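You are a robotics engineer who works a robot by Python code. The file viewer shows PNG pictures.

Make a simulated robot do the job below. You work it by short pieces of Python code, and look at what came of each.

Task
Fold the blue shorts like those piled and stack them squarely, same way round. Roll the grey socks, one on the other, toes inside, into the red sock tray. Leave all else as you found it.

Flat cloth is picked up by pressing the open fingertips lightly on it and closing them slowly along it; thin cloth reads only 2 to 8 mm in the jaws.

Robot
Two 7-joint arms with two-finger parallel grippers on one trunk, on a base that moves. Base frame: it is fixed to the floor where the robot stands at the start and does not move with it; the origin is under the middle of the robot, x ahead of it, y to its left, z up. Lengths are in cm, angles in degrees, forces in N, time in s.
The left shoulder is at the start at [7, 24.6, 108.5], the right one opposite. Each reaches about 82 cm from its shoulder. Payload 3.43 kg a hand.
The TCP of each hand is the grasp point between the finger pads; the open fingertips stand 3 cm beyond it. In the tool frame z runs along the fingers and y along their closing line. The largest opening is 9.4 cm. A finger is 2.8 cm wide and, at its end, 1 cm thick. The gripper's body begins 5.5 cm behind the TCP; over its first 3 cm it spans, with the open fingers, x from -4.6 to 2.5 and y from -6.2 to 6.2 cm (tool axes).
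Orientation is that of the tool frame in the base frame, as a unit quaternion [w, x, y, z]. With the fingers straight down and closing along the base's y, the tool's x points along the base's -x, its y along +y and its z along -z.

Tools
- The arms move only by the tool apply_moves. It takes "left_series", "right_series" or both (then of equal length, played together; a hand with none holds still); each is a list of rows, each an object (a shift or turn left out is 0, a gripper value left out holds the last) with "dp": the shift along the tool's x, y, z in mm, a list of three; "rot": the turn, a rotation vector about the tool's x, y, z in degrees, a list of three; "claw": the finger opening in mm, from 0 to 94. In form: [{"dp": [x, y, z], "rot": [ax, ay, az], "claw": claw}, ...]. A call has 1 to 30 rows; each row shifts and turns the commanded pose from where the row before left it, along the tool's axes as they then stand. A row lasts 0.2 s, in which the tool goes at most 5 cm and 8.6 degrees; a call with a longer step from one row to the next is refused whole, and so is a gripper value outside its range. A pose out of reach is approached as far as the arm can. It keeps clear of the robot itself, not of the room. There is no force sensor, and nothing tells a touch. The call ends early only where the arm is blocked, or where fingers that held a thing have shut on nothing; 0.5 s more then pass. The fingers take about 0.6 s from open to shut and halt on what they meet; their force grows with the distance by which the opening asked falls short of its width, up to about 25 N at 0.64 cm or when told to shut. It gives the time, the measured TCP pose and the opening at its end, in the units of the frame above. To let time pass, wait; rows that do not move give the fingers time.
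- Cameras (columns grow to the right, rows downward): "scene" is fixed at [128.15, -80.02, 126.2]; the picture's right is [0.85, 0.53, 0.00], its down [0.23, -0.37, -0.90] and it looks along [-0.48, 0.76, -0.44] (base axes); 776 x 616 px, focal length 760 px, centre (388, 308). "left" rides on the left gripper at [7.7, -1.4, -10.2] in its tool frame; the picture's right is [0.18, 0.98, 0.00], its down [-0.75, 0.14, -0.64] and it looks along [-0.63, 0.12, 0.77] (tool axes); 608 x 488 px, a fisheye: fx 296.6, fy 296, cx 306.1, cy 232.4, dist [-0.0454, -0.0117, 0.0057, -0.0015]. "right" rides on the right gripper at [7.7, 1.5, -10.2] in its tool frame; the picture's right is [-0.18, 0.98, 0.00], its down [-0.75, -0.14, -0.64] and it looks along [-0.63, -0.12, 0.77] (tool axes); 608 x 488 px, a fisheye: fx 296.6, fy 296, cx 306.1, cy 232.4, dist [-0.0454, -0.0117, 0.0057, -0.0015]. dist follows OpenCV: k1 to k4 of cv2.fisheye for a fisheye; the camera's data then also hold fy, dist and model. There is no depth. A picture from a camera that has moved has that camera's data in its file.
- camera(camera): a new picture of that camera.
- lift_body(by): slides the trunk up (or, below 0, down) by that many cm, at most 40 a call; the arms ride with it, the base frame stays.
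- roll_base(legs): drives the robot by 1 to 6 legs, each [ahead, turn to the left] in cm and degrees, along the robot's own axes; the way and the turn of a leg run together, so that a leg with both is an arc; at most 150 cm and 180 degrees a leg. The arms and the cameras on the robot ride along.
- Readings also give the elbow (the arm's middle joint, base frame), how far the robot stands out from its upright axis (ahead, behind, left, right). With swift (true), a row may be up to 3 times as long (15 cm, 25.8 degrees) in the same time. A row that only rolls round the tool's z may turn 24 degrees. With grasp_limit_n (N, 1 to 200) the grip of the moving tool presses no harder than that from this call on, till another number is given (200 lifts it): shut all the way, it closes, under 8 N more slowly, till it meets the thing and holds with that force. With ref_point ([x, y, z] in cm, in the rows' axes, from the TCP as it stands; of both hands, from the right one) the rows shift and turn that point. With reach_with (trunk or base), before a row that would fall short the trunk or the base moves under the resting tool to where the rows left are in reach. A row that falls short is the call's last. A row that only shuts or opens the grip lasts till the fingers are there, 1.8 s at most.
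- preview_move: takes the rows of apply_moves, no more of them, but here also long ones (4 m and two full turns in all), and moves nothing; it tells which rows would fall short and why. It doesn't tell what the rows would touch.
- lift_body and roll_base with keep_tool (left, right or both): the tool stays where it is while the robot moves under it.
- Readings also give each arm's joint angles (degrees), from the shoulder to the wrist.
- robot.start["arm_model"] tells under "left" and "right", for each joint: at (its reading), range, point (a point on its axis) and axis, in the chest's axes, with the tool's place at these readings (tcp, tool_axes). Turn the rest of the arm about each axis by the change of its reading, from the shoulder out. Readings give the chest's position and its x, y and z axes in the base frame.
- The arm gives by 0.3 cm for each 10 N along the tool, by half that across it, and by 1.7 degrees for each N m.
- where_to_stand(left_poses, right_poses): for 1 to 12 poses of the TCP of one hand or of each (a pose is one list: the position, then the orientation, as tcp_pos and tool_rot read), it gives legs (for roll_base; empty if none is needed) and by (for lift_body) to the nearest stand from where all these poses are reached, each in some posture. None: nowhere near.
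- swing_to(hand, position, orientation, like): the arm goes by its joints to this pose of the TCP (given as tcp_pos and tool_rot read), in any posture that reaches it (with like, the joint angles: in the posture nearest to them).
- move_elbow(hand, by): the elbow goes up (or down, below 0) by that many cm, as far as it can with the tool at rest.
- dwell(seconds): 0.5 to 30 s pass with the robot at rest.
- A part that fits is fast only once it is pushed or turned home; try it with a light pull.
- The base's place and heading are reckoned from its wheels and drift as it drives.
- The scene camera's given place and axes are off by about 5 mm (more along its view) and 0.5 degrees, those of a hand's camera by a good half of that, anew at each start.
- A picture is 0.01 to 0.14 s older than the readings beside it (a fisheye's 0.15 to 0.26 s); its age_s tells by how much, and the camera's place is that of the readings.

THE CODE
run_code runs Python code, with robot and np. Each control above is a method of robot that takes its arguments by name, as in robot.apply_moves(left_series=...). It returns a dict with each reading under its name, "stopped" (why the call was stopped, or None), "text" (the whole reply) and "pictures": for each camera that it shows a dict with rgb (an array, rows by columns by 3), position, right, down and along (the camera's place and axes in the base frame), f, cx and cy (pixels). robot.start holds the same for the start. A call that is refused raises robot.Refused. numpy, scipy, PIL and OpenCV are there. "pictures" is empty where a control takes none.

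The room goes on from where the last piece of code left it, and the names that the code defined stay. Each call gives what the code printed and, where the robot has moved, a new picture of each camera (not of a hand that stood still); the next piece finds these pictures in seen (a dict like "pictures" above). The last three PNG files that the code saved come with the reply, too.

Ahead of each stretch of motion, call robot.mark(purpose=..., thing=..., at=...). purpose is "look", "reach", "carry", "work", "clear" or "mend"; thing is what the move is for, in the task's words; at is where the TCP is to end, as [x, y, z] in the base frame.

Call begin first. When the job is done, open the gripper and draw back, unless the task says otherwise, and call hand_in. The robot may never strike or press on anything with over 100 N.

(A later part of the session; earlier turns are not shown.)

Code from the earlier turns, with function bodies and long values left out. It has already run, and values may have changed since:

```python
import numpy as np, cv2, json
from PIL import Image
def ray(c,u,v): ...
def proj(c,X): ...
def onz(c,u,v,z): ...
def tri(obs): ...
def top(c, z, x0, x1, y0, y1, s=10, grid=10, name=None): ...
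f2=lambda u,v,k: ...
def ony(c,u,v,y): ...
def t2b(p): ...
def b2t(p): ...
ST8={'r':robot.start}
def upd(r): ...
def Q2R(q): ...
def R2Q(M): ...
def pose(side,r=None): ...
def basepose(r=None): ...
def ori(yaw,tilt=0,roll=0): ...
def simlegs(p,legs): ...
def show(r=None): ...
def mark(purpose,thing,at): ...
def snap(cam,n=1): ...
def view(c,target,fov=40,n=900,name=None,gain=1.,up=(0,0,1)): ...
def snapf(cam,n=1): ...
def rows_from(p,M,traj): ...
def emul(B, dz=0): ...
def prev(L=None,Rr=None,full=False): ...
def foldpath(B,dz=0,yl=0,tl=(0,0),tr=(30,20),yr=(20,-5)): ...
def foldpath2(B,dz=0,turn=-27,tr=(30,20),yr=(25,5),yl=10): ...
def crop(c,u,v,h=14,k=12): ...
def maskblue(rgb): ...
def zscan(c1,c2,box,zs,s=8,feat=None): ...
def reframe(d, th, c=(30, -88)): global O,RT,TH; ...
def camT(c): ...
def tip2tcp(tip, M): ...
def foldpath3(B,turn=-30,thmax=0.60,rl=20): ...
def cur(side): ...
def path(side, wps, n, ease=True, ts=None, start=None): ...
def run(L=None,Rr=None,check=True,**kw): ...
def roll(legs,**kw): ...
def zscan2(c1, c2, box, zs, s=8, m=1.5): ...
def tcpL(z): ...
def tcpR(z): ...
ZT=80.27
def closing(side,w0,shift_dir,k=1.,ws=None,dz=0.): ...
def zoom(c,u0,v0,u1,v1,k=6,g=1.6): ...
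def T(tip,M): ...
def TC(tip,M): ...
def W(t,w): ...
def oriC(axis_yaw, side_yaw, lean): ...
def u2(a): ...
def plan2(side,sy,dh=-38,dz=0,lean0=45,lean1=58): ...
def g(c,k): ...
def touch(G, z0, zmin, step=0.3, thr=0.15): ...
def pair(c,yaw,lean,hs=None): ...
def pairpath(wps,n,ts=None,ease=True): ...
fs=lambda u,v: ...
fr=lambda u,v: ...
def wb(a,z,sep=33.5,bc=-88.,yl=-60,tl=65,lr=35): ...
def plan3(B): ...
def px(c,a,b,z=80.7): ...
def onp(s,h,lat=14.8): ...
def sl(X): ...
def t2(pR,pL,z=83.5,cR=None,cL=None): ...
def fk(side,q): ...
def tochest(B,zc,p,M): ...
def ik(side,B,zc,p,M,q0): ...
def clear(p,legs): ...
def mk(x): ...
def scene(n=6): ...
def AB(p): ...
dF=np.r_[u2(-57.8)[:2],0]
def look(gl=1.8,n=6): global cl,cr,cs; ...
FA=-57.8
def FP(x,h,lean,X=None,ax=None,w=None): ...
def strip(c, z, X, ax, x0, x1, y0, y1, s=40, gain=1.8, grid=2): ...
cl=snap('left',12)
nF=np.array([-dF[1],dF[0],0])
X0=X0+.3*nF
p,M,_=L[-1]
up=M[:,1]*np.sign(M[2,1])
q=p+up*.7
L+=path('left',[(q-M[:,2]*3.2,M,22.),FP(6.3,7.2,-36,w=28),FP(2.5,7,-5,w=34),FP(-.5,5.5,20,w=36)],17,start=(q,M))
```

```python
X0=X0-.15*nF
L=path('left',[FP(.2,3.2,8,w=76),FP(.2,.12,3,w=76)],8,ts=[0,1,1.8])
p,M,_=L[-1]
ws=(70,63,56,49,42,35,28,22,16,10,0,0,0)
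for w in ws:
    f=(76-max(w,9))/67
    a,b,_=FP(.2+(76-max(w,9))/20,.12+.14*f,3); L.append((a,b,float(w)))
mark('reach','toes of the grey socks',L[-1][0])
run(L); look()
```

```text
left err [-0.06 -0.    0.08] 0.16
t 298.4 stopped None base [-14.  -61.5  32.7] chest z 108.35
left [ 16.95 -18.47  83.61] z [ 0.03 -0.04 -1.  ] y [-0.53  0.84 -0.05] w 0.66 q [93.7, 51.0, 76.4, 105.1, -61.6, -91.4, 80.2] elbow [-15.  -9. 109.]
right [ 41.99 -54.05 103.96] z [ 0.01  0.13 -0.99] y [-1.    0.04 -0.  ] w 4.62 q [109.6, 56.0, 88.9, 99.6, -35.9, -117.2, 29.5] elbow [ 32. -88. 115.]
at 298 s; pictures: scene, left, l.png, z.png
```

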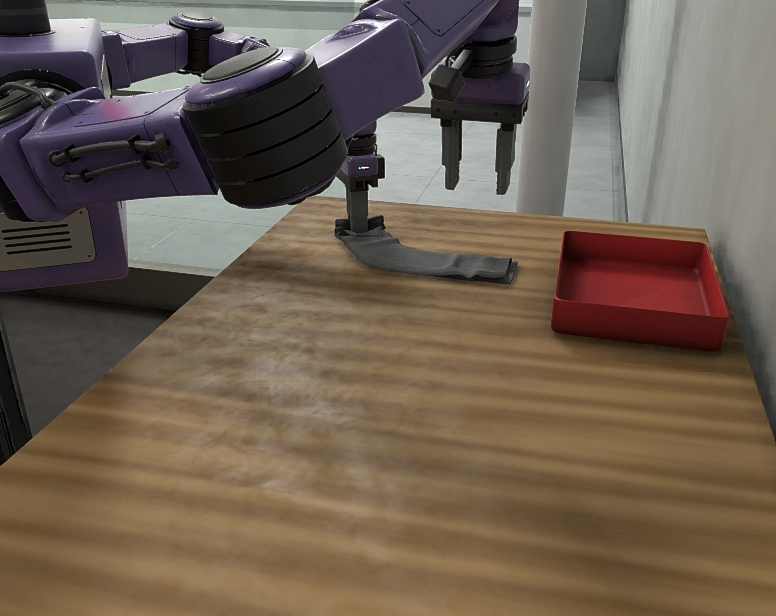

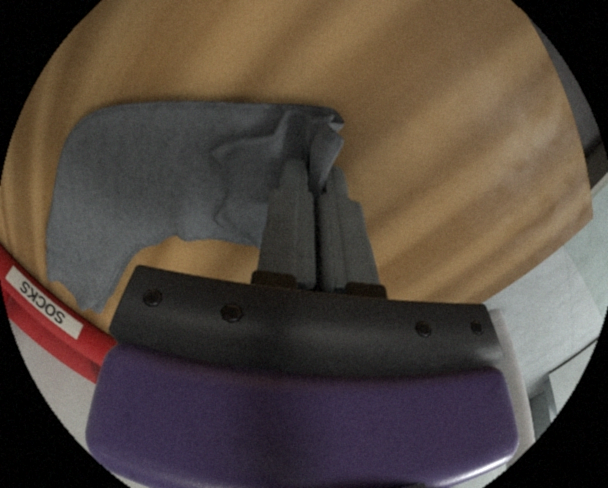

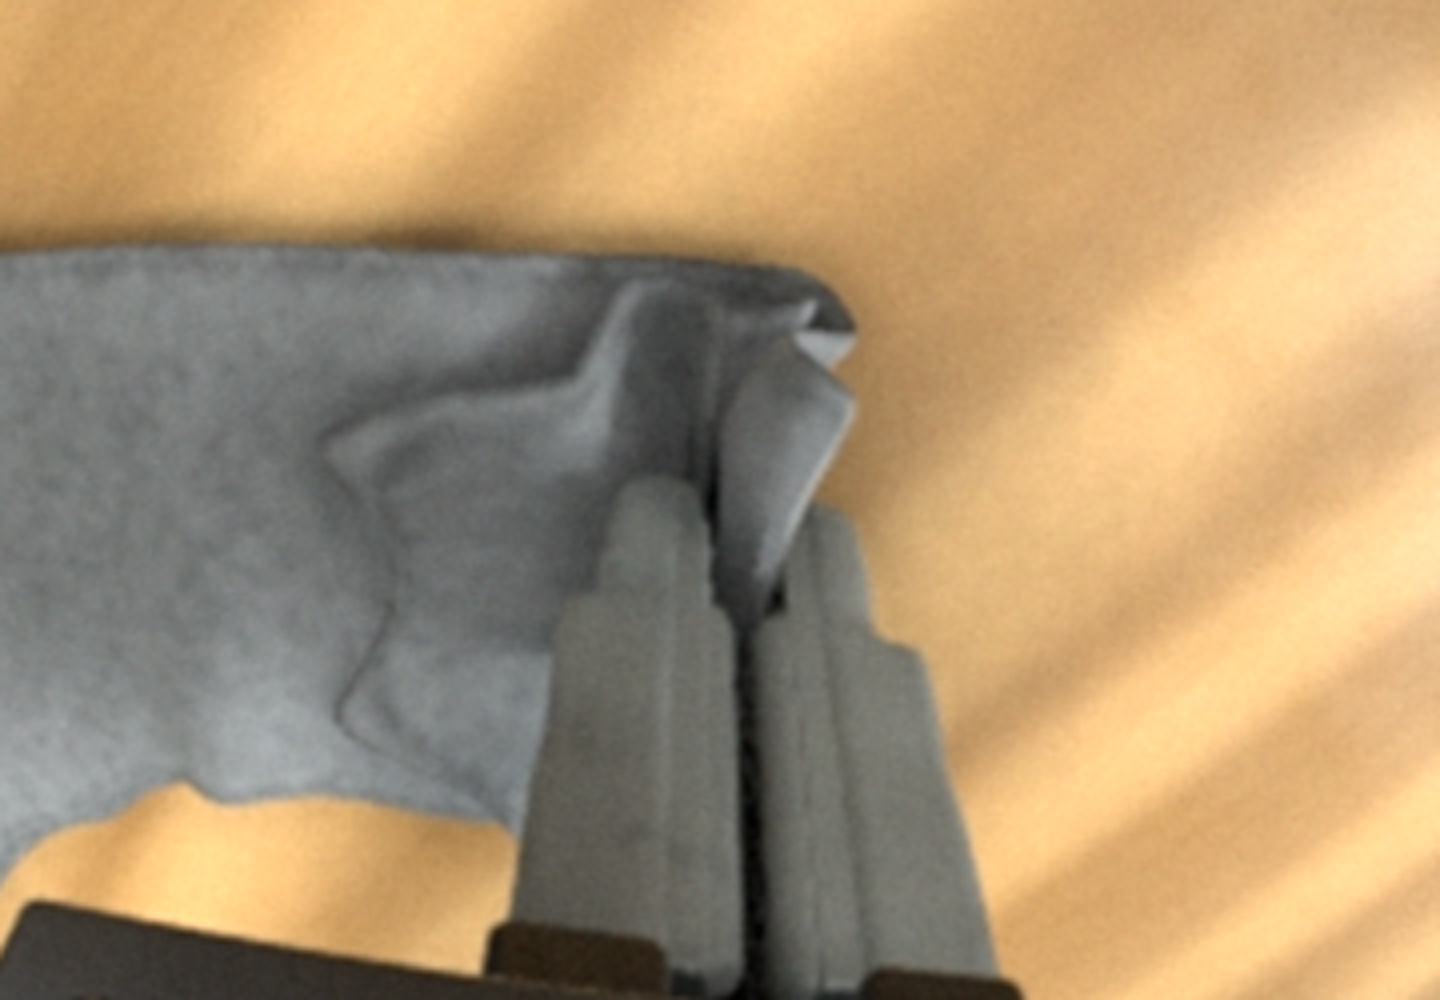

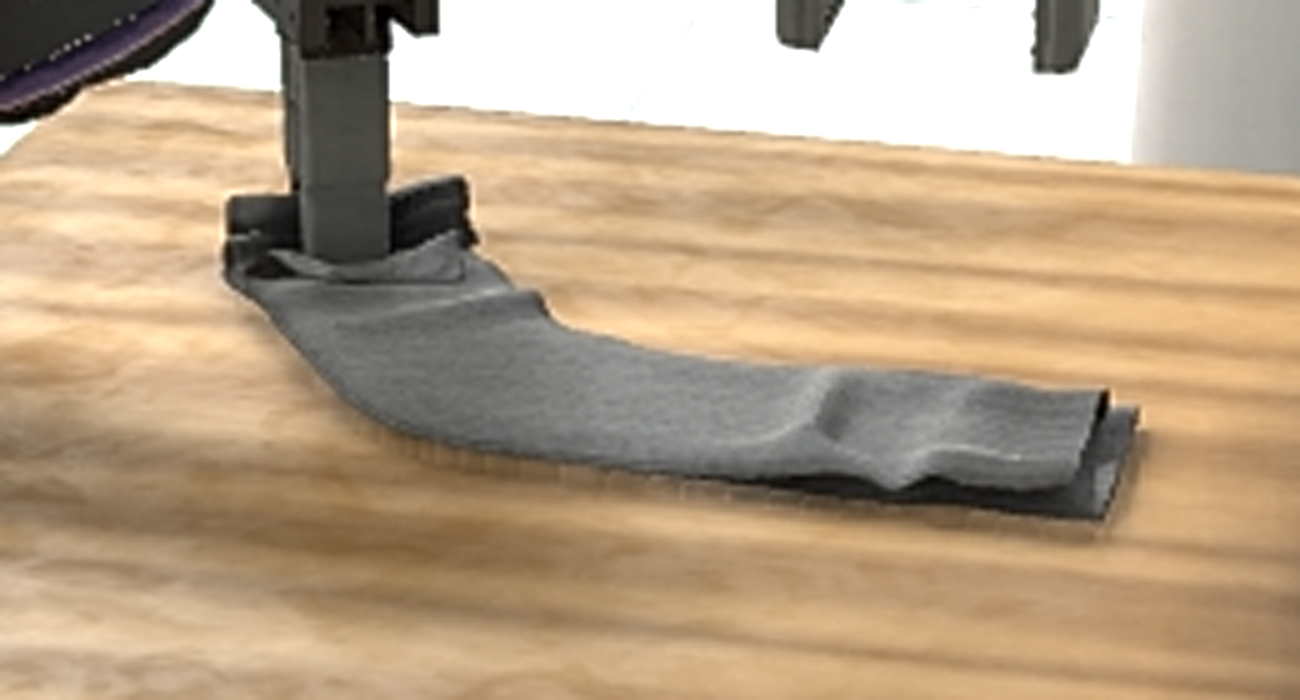

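```python
L=path('left',[FP(3.8,1.4,-5),FP(5.6,3.5,-22),FP(8.2,3.8,-41),FP(10.2,2.6,-54)],13)
mark('work','grey socks',L[-1][0])
run(L); look()
```

```text
left err [-0.01  0.02  0.04] 0.12
t 301.6 stopped None base [-14.  -61.5  32.7] chest z 108.37
left [ 21.91 -26.27  84.67] z [-0.43  0.68 -0.59] y [-0.31  0.5   0.81] w 0.64 q [104.9, -5.5, 48.6, 75.7, -31.1, -133.2, 118.5] elbow [  5. -26. 114.]
right [ 42.01 -54.06 103.95] z [ 0.01  0.13 -0.99] y [-1.    0.04 -0.  ] w 4.62 q [109.6, 55.9, 88.9, 99.6, -35.9, -117.2, 29.5] elbow [ 32. -88. 115.]
at 302 s; pictures: scene, left, l.png, z.png
```

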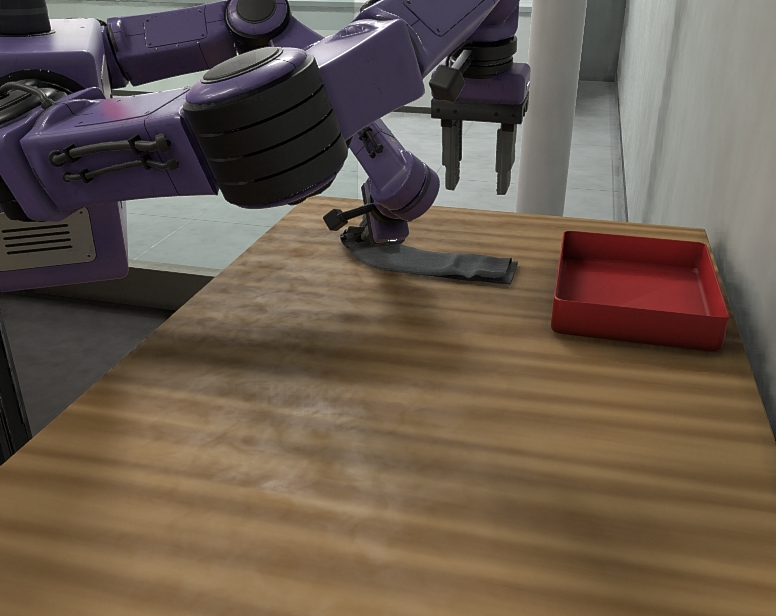

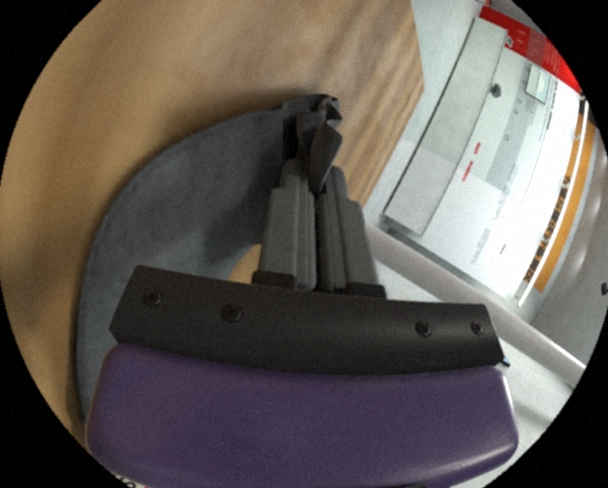

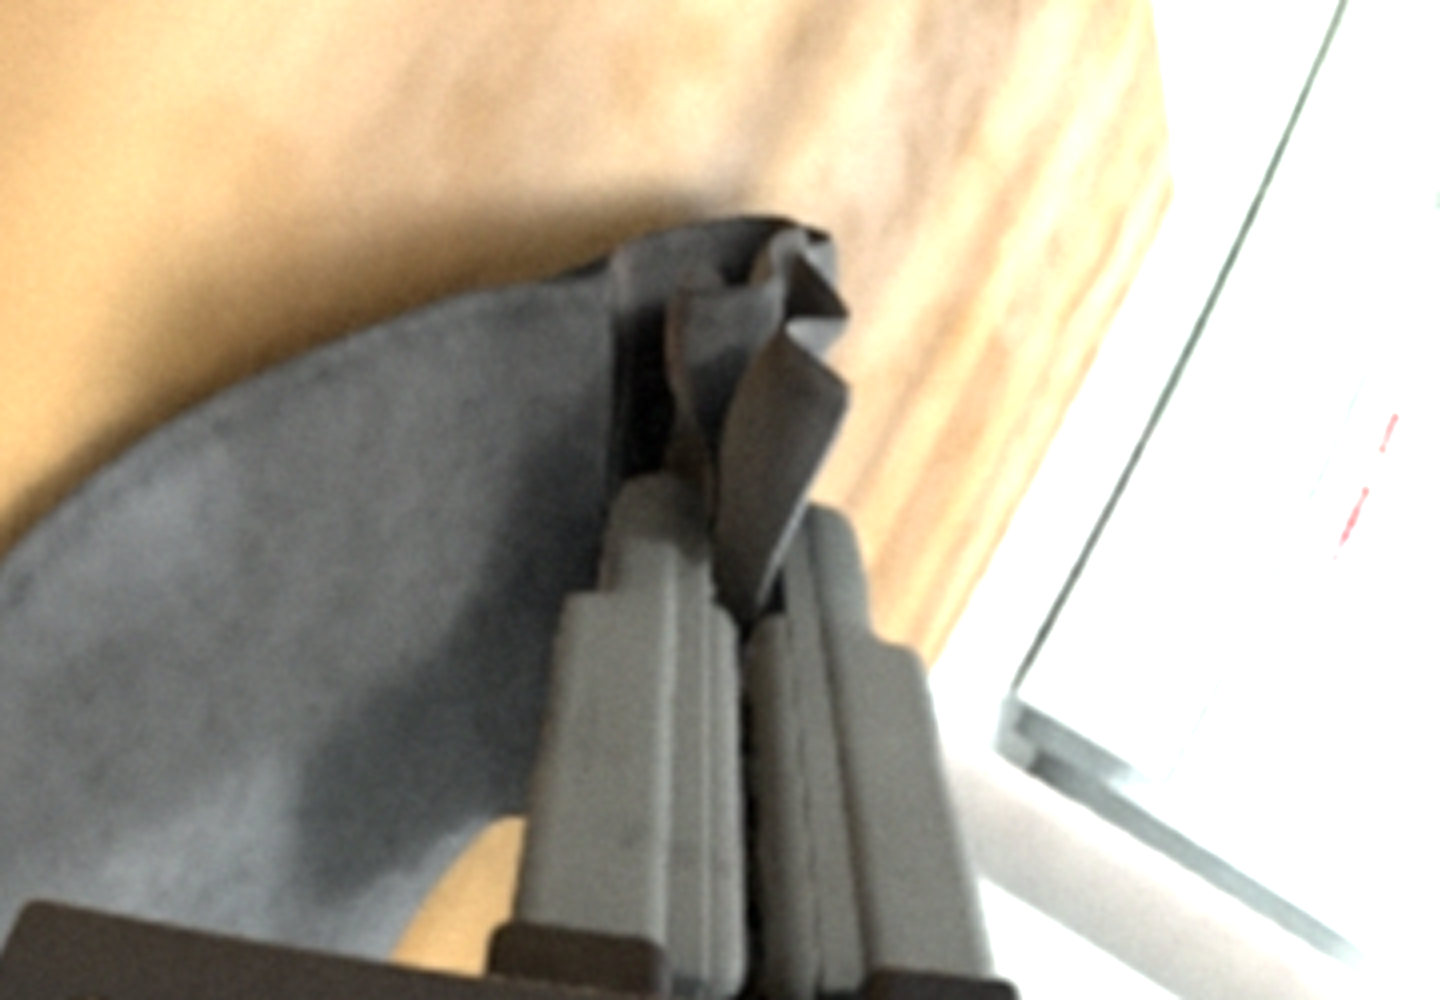

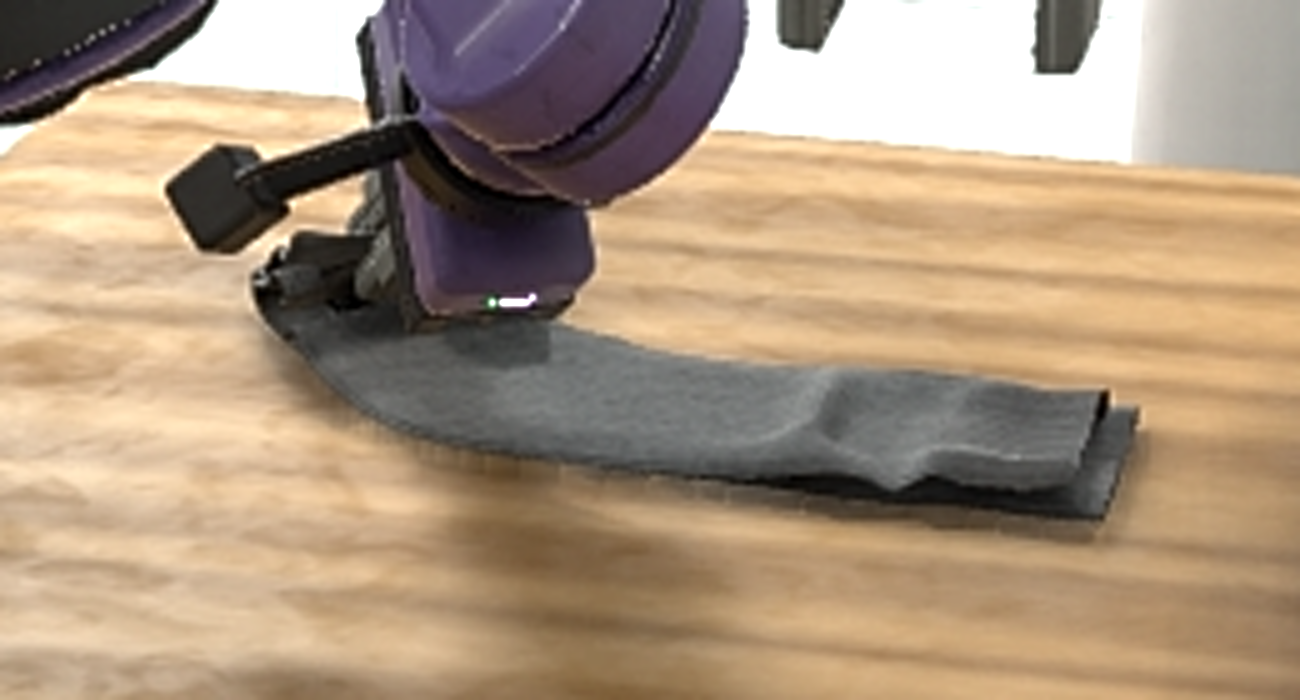

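```python
def prof(c,X,ax,y,x0,x1,h0,h1,s=70,gain=2.2):
    e=np.r_[u2(ax)[:2],0]; n=np.array([-e[1],e[0],0])
    xs=x0+(np.arange(int((x1-x0)*s))+.5)/s; hs=h1-(np.arange(int((h1-h0)*s))+.5)/s
    P=np.array([X[0],X[1],ZT])+y*n+xs[None,:,None]*e+hs[:,None,None]*np.array([0,0,1.])
    uv=proj(c,P).astype(np.float32)
    im=cv2.remap(np.ascontiguousarray(g(c,gain)['rgb']),uv[...,0],uv[...,1],cv2.INTER_CUBIC); ov=im.copy()
    for x in np.arange(np.ceil(x0),x1+.01): cv2.line(ov,(int((x-x0)*s),0),(int((x-x0)*s),im.shape[0]),(255,255,0),1)
    for h in np.arange(np.ceil(h0),h1+.01): cv2.line(ov,(0,int((h1-h)*s)),(im.shape[1],int((h1-h)*s)),(255,255,0),1)
    im=cv2.addWeighted(ov,.2,im,.8,0)
    for x in np.arange(np.ceil(x0),x1+.01): cv2.putText(im,'%g'%x,(int((x-x0)*s)+2,14),0,.5,(255,0,0),1)
    for h in np.arange(np.ceil(h0),h1+.01): cv2.putText(im,'%g'%h,(2,int((h1-h)*s)-2),0,.5,(255,0,0),1)
    return im
cl=snap('left',16)
Image.fromarray(prof(cl,X0,FA,-4.1,3,19,-1,8,80,3.0)).save('t.png')
Image.fromarray(zoom(cl,255,80,365,205,9,3.2)).save('z.png')
```

```text
at 302 s; pictures: t.png, z.png
```

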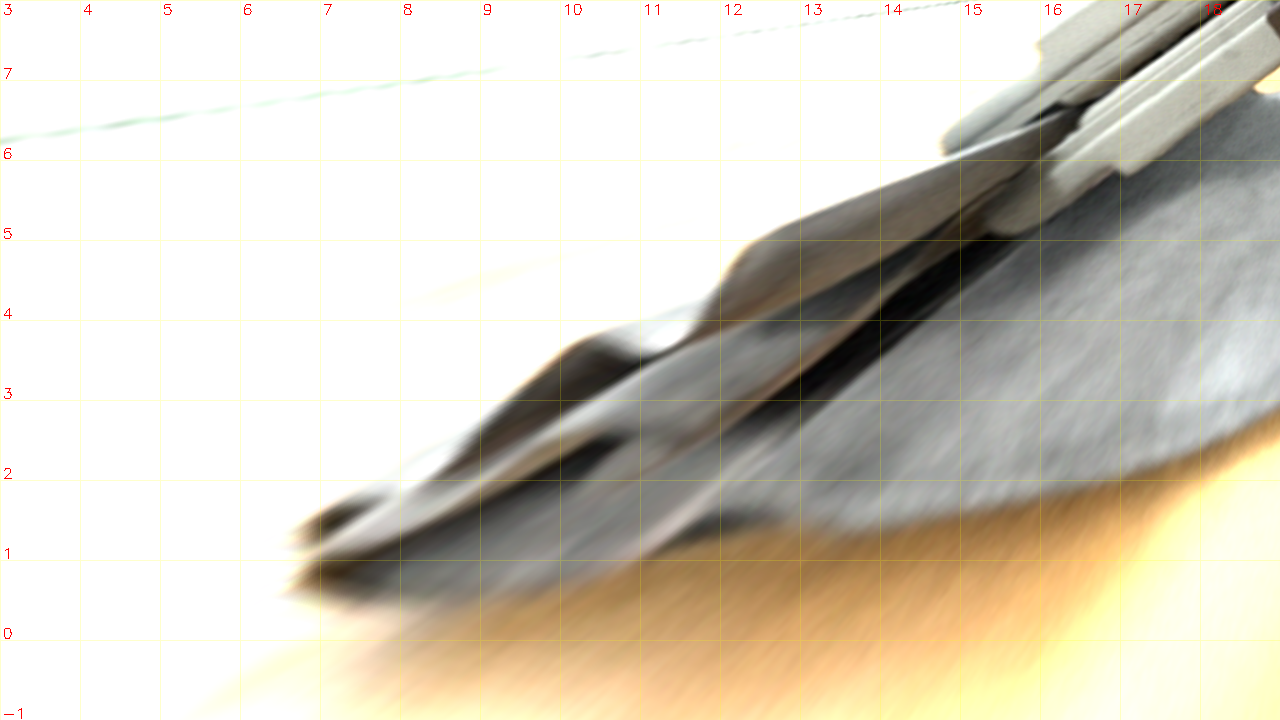

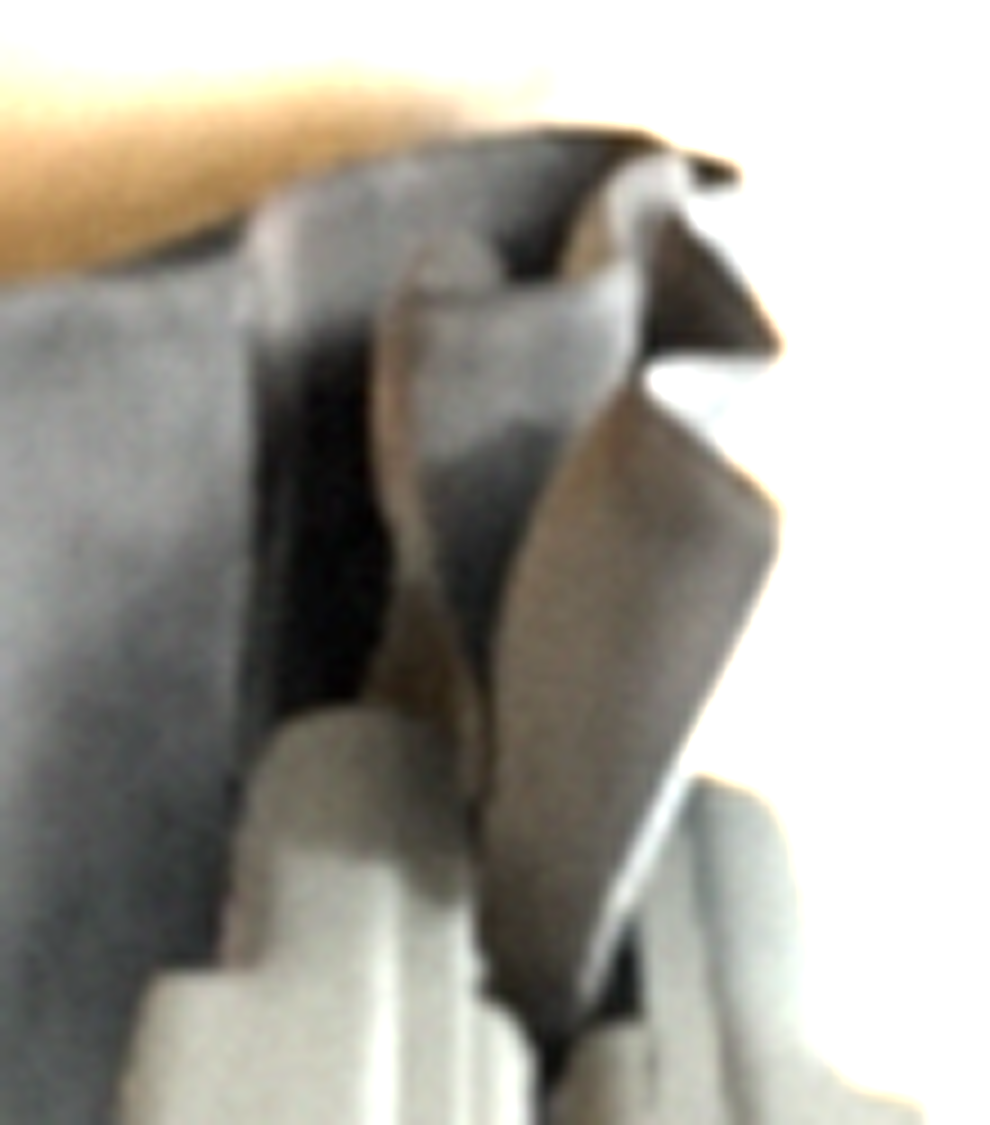

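```python
p,M=cur('left'); up=M[:,1]*np.sign(M[2,1])
L=[(p+[0,0,-.2]+up*.35,M,14.),(p+[0,0,-.3]+up*.8,M,22.)]
ST8['left_claw']=22.
q=L[-1][0]
L+=path('left',[(q-M[:,2]*3.4+[0,0,-.4],M,24.),FP(14,7.2,-38,w=30),FP(10,8,-8,w=40),FP(7,6.5,20,w=46)],18,start=(q,M))
mark('work','grey socks',L[-1][0])
run(L); look()
Image.fromarray(strip(cl,81.5,X0,FA,-3,29,-8,12)).save('t.png')
```

```text
left err [0.01 0.03 0.02] 0.22
t 306.0 stopped None base [-14.  -61.5  32.7] chest z 108.27
left [ 18.39 -20.63  89.61] z [ 0.18 -0.29 -0.94] y [-0.5   0.8  -0.34] w 4.54 q [91.5, 56.3, 87.0, 106.3, -51.0, -87.0, 72.5] elbow [-18.  -8. 109.]
right [ 42.   -54.02 103.95] z [ 0.01  0.13 -0.99] y [-1.    0.04 -0.  ] w 4.62 q [109.7, 55.9, 88.9, 99.5, -35.7, -117.3, 29.5] elbow [ 32. -88. 114.]
at 306 s; pictures: scene, left, l.png, z.png, t.png
```

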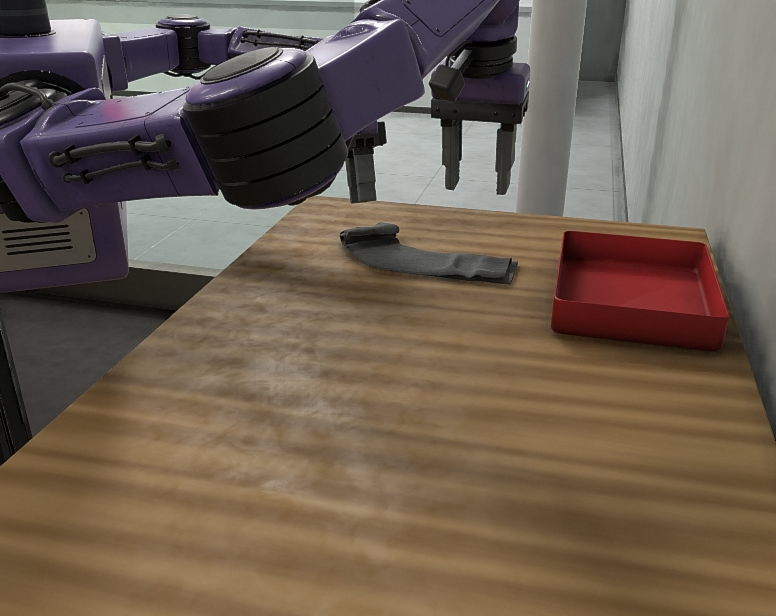

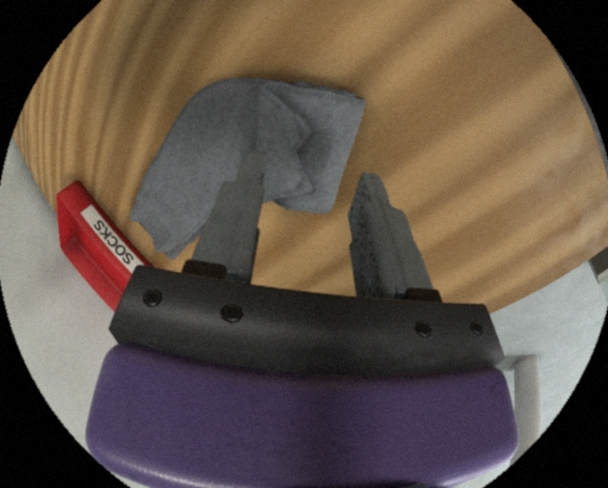

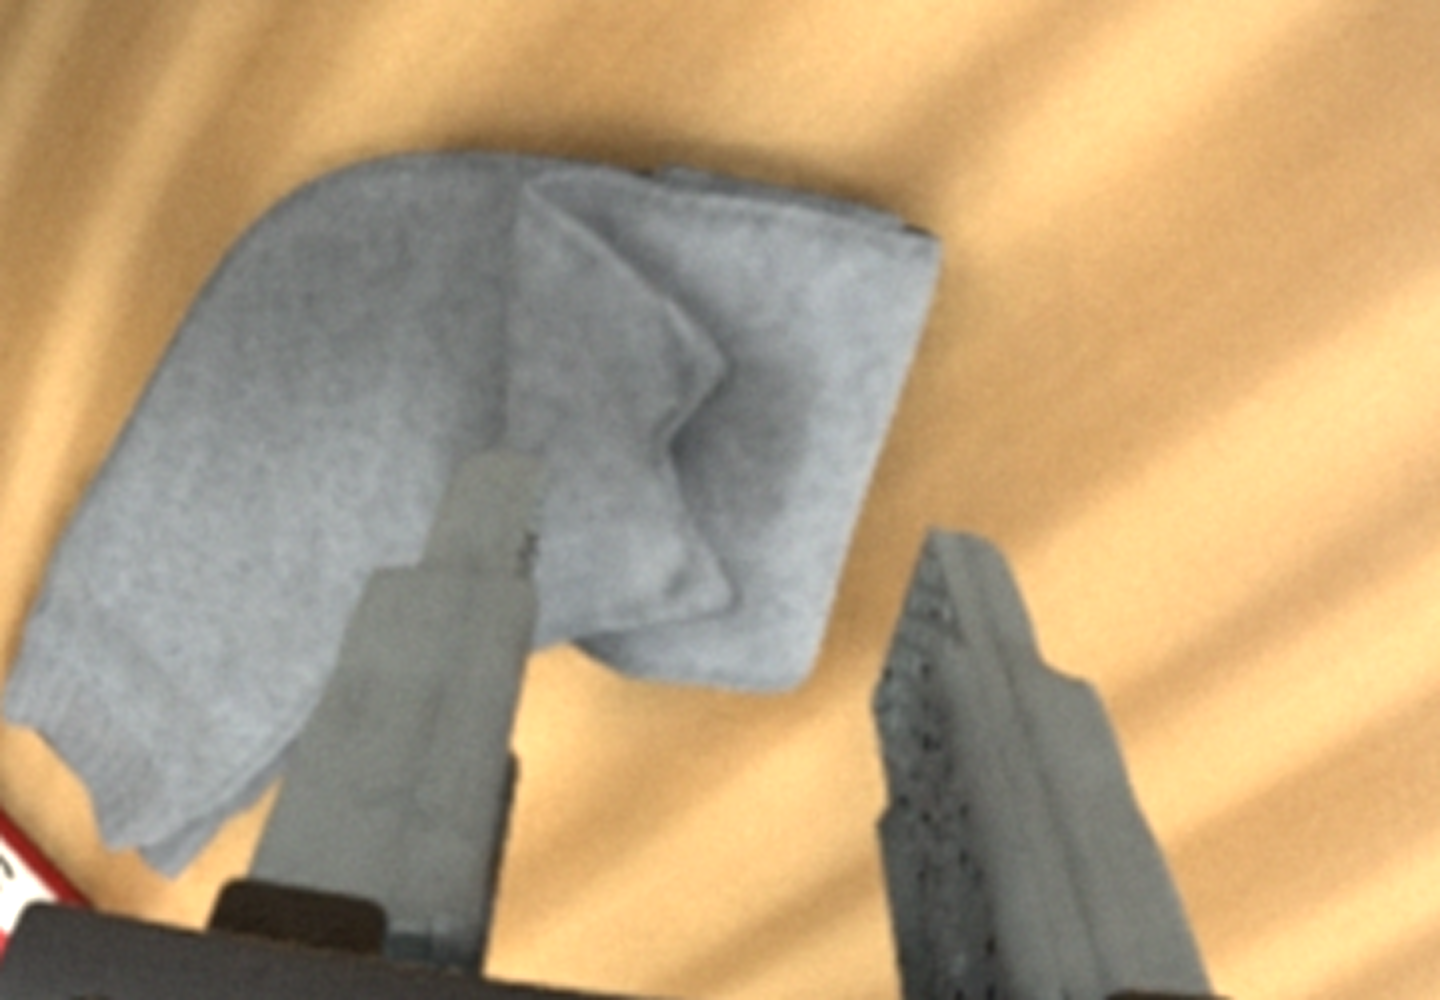

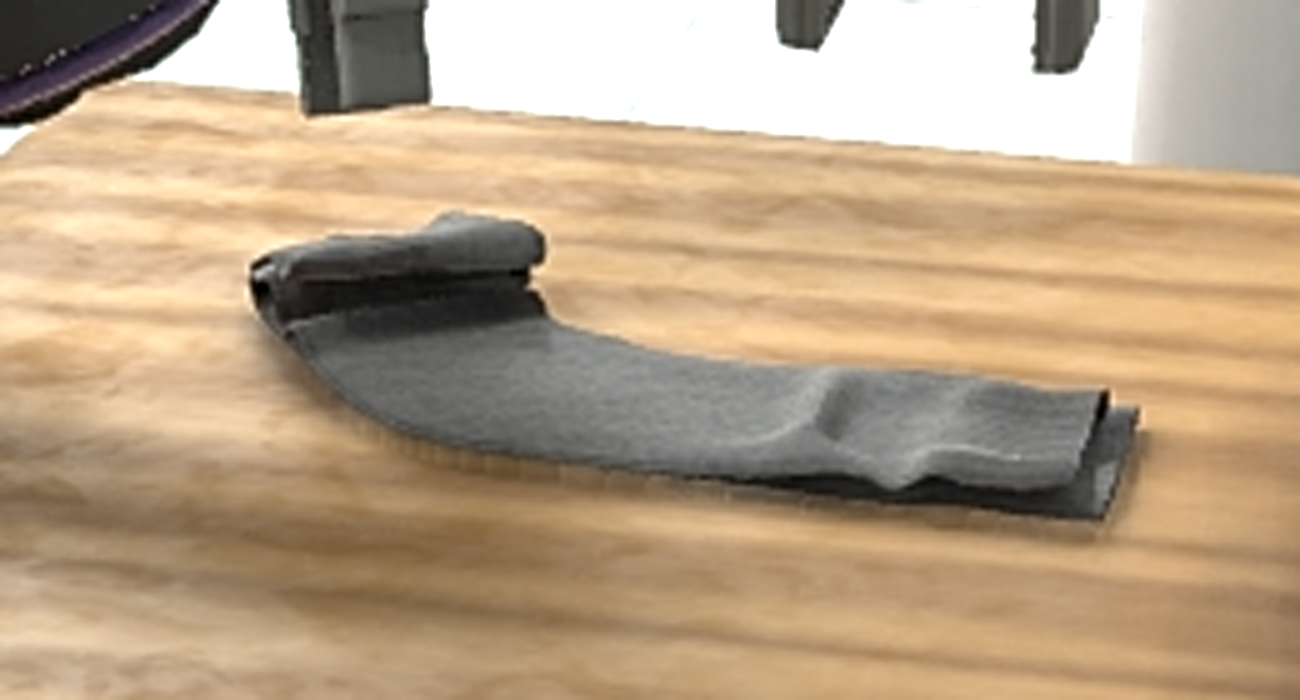

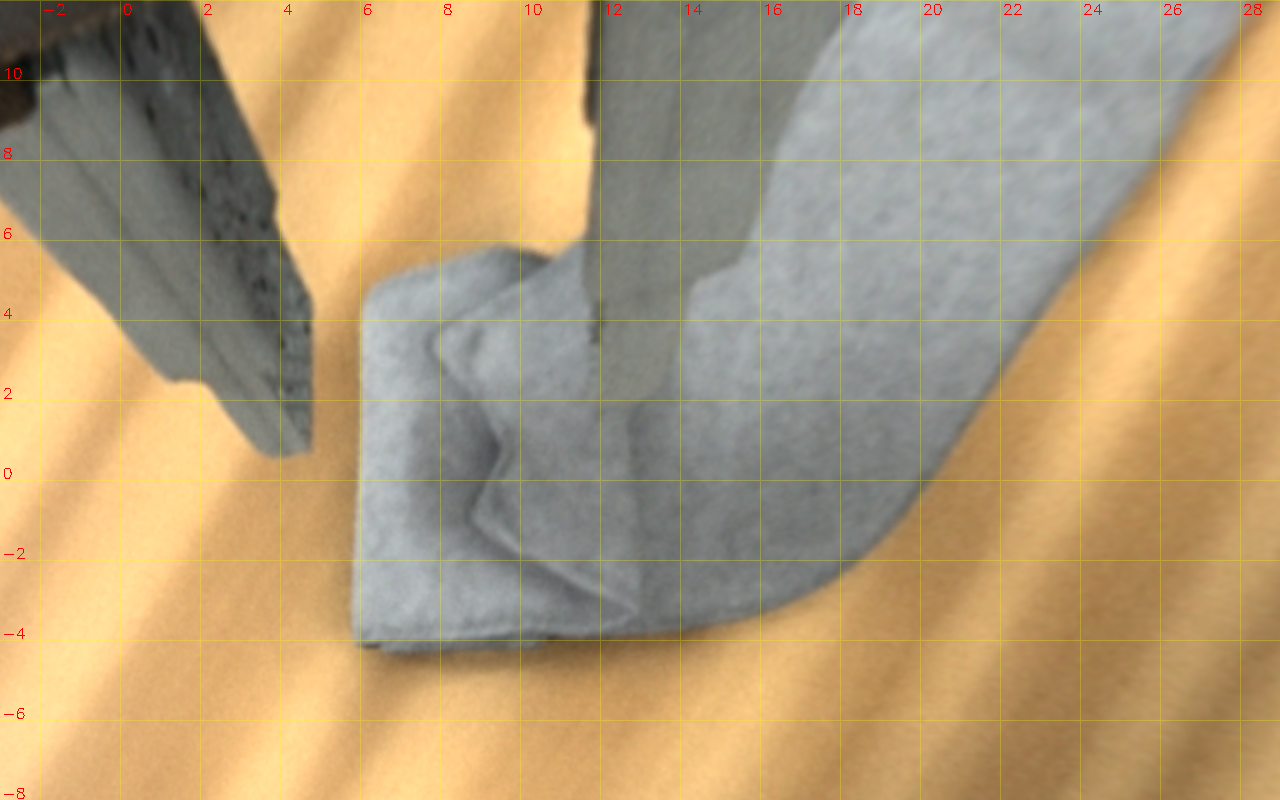

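```python
cl=snap('left',16); cs=scene(24); cr=snap('right',16)
def FX(x,y,h): return X0+x*dF+y*nF+[0,0,h]
vs=view(g(cs,2.0),FX(9,0,2),6.5,900); vr=view(g(cr,1.8),FX(9,0,2),20,900)
for v in(vs,vr):
    im=v['rgb']
    for (x,y) in[(8.85,-.9),(7.85,3.3),(9.5,.8),(12.9,-3.3),(5.8,-4.0)]:
        d=FX(x,y,81.5-ZT)-cl['position']
        for h in(1.5,2,2.5,3,3.5,4):
            P=cl['position']+d*(ZT+h-cl['position'][2])/d[2]; u=proj(v,P)
            cv2.circle(im,(int(u[0]),int(u[1])),3 if h!=3 else 5,(255,0,0) if h%1==0 else (255,255,0),1)
Image.fromarray(np.hstack([vs['rgb'],vr['rgb']])).save('t.png')
print(((cl['position']-X0)@np.array([dF,nF,[0,0,1]]).T).round(1))
```

```text
[ 3.9 -7.7 19.5]
at 306 s; pictures: t.png
```

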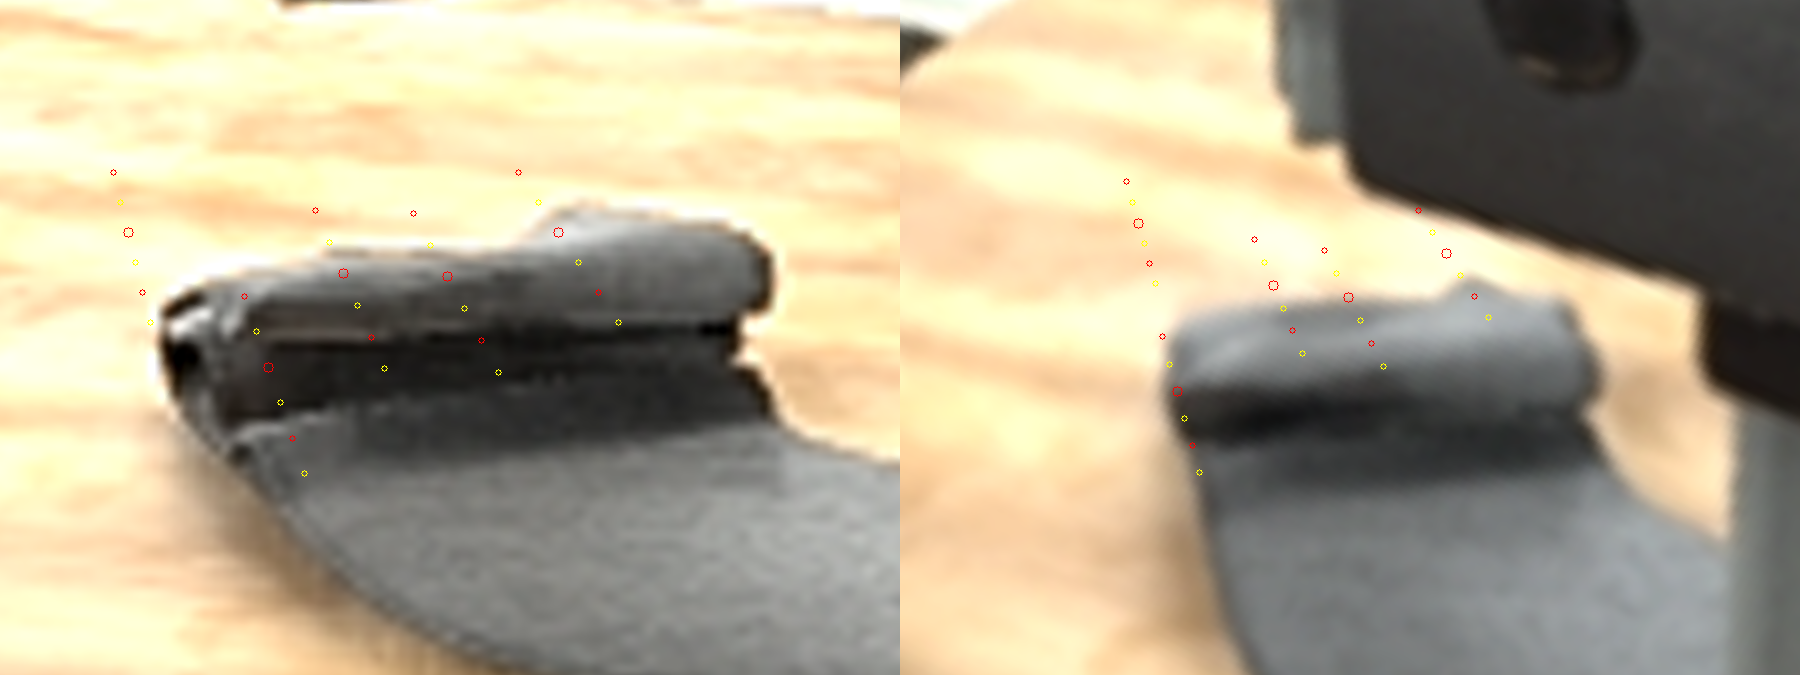

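```python
def SP(x,y,h,lean,dyaw=0,w=None): return W(TC(FX(x,y,h),oriC(FA+dyaw,90,lean)),w)
r=ST8['r']
PR=[SP(6.5,0,5,15),SP(6.5,0,.7,15),SP(7.5,0,1.2,-5),SP(12,.3,5,-28,14),SP(16.3,1.4,2.9,-54,30),SP(14,.5,1,15,25),SP(21,8,3.8,-54,55),TC([33,-30,81],oriC(0,90,10)),TC([41,-30,84],oriC(0,90,-45)),TC([58,-37,84],oriC(10,90,15))]
for Bs in[(-14,-61.5,50),(-14,-61.5,56),(-14,-61.5,62),(-13,-58,55)]:
    q=np.array(r['right_joint angles'],float); print(Bs)
    for p,M,_ in PR:
        q,e,el=ik('right',Bs,108.4,p,M,q); print('  ',p.round(0),q.round(0),round(e,2),el.round(0))
```

```text
(-14, -61.5, 50)
   [ 18. -20.  88.] [ 105.   -3.   63.   64.  -32. -107.  112.] 0.0 [ 35. -20.   6.]
   [ 18. -20.  84.] [ 101.   -4.   62.   63.  -37. -102.  110.] 0.0 [ 35. -20.   4.]
   [ 19. -22.  84.] [101.  16.  68.  86. -54. -79. 106.] 0.0 [ 35. -30.   5.]
   [ 23. -27.  88.] [ 95.  42.  79. 102. -55. -66.  76.] 0.0 [ 31. -42.   1.]
   [ 27. -30.  85.] [ 72.  50.  95.  89. -27. -73.  29.] 0.0 [ 27. -45.  -6.]
   [ 22. -27.  84.] [104.  13.  63.  88. -52. -98.  93.] 0.0 [ 35. -29.   6.]
   [ 36. -29.  86.] [  76.   28.   98.   43.   -3. -128.   26.] 0.0 [ 33. -36.  -6.]
   [ 32. -30.  84.] [  80.   37.   93.   95.  -72. -111.   54.] 0.0 [ 32. -40.  -4.]
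   [ 43. -30.  86.] [  80.   14.  106.   11.  -12. -146.   21.] 0.78 [ 35. -29.  -4.]
   [ 57. -37.  87.] [  78.   48.  104.   69.  -81. -102.    2.] 0.0 [ 28. -44.  -4.]
(-14, -61.5, 56)
   [ 18. -20.  88.] [ 108.    6.   61.   74.  -33. -104.  115.] 0.0 [ 35. -25.   8.]
   [ 18. -20.  84.] [104.   5.  60.  73. -38. -99. 114.] 0.0 [ 36. -25.   5.]
   [ 19. -22.  84.] [104.  25.  65.  93. -56. -78. 109.] 0.0 [ 34. -34.   5.]
   [ 23. -27.  88.] [ 98.  51.  75. 108. -57. -64.  78.] 0.0 [ 27. -45.   2.]
   [ 27. -30.  85.] [ 75.  61.  89.  96. -24. -68.  26.] 0.0 [ 23. -49.  -4.]
   [ 22. -27.  84.] [109.  21.  58.  96. -51. -94.  95.] 0.0 [ 34. -33.   8.]
   [ 36. -29.  86.] [  81.   42.   86.   57.    1. -117.   19.] 0.0 [ 30. -42.  -4.]
   [ 32. -30.  84.] [  89.   47.   83.  102.  -70. -103.   55.] 0.0 [ 29. -44.  -1.]
   [ 43. -30.  86.] [  77.   33.  104.   34.   -9. -141.   25.] 0.01 [ 32. -38.  -5.]
   [ 57. -37.  87.] [  76.   60.  105.   77.  -79. -101.    4.] 0.0 [ 24. -48.  -3.]
(-14, -61.5, 62)
   [ 18. -20.  88.] [ 111.   16.   59.   83.  -35. -102.  119.] 0.0 [ 34. -30.   9.]
   [ 18. -20.  84.] [106.  15.  58.  82. -40. -97. 117.] 0.0 [ 35. -30.   6.]
   [ 19. -22.  84.] [106.  34.  63. 101. -58. -77. 113.] 0.0 [ 32. -39.   6.]
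   [ 23. -27.  88.] [102.  62.  70. 115. -59. -63.  79.] 0.0 [ 23. -49.   2.]
   [ 27. -30.  85.] [ 82.  72.  80. 102. -22. -64.  22.] 0.0 [ 19. -51.  -2.]
   [ 22. -27.  84.] [115.  28.  51. 103. -51. -89.  96.] 0.0 [ 32. -36.  10.]
   [ 36. -29.  86.] [  85.   54.   78.   66.    2. -111.   15.] 0.0 [ 26. -46.  -2.]
   [ 32. -30.  84.] [  93.   57.   77.  108.  -70. -101.   56.] 0.0 [ 25. -47.   0.]
   [ 43. -30.  86.] [  78.   49.   96.   49.   -7. -130.   21.] 0.0 [ 28. -45.  -4.]
   [ 57. -37.  87.] [ 80.  72.  98.  84. -77. -97.   4.] 0.0 [ 19. -51.  -2.]
(-13, -58, 55)
   [ 18. -20.  88.] [ 111.    9.   61.   84.  -34. -100.  118.] 0.0 [ 34. -27.   9.]
   [ 18. -20.  84.] [107.   8.  59.  83. -40. -96. 117.] 0.0 [ 35. -26.   7.]
   [ 19. -22.  84.] [106.  28.  64. 102. -58. -76. 113.] 0.0 [ 33. -36.   6.]
   [ 23. -27.  88.] [101.  55.  72. 116. -59. -62.  80.] 0.0 [ 26. -47.   3.]
   [ 27. -30.  85.] [ 79.  66.  84. 103. -24. -65.  24.] 0.0 [ 21. -50.  -3.]
   [ 22. -27.  84.] [113.  22.  55. 104. -52. -90.  97.] 0.0 [ 33. -33.   9.]
   [ 36. -29.  86.] [  82.   49.   83.   68.   -1. -112.   18.] 0.0 [ 28. -44.  -3.]
   [ 32. -30.  84.] [  90.   51.   80.  110.  -70. -103.   57.] 0.0 [ 28. -45.  -0.]
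   [ 43. -30.  86.] [  77.   43.   99.   51.   -9. -131.   24.] 0.0 [ 30. -42.  -5.]
   [ 57. -37.  87.] [  78.   66.  101.   85.  -78. -100.    5.] 0.0 [ 21. -50.  -3.]
at 306 s; pictures: none, as the robot has not moved
```

```python
cl1=cl; cs1=cs
mark('reach','grey socks',SP(6.5,0,6,12)[0])
roll([(0,26.5)])
ST8['right_claw']=46.
Rr=path('right',[SP(9,2,13,8,35,42),SP(6.3,0,6.2,12,0,38)],15)
run(None,Rr)
def lookr(gr=1.7,n=8):
    global cl,cr,cs
    cr=snap('right',n); cs=scene(n)
    Image.fromarray(zoom(cr,130,40,490,290,4,gr)).save('l.png')
    Image.fromarray(zoom(cs,310,185,550,315,5,1.8)).save('z.png')
lookr()
Image.fromarray(strip(cr,81.5,X0,FA,-3,29,-8,12)).save('t.png')
```

```text
t 308.0 stopped None base [-13.7 -61.9  59. ] chest z 108.27
left [ -2.87 -10.61  89.63] z [ 0.29 -0.18 -0.94] y [-0.8   0.5  -0.34] w 4.54 q [91.6, 56.4, 86.9, 106.4, -50.9, -86.9, 72.4] elbow [-41. -15. 109.]
right [ 33.07 -30.31 103.98] z [-0.05  0.13 -0.99] y [-0.92 -0.4  -0.  ] w 4.62 q [109.9, 56.0, 88.8, 99.5, -35.6, -117.3, 29.5] elbow [ 39. -65. 115.]
right err [ 0.06 -0.04  0.02] 0.25
t 311.5 stopped None base [-13.7 -61.9  59. ] chest z 108.27
left [ -2.84 -10.61  89.63] z [ 0.29 -0.18 -0.94] y [-0.8   0.5  -0.34] w 4.54 q [91.6, 56.4, 86.9, 106.4, -50.9, -86.9, 72.4] elbow [-41. -15. 109.]
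right [ 18.28 -20.45  89.42] z [ 0.11 -0.18 -0.98] y [-0.52  0.83 -0.21] w 4.02 q [110.6, 13.2, 62.1, 80.6, -34.9, -101.5, 116.6] elbow [ 29. -47. 117.]
at 311 s; pictures: scene, right, left, l.png, z.png, t.png
```

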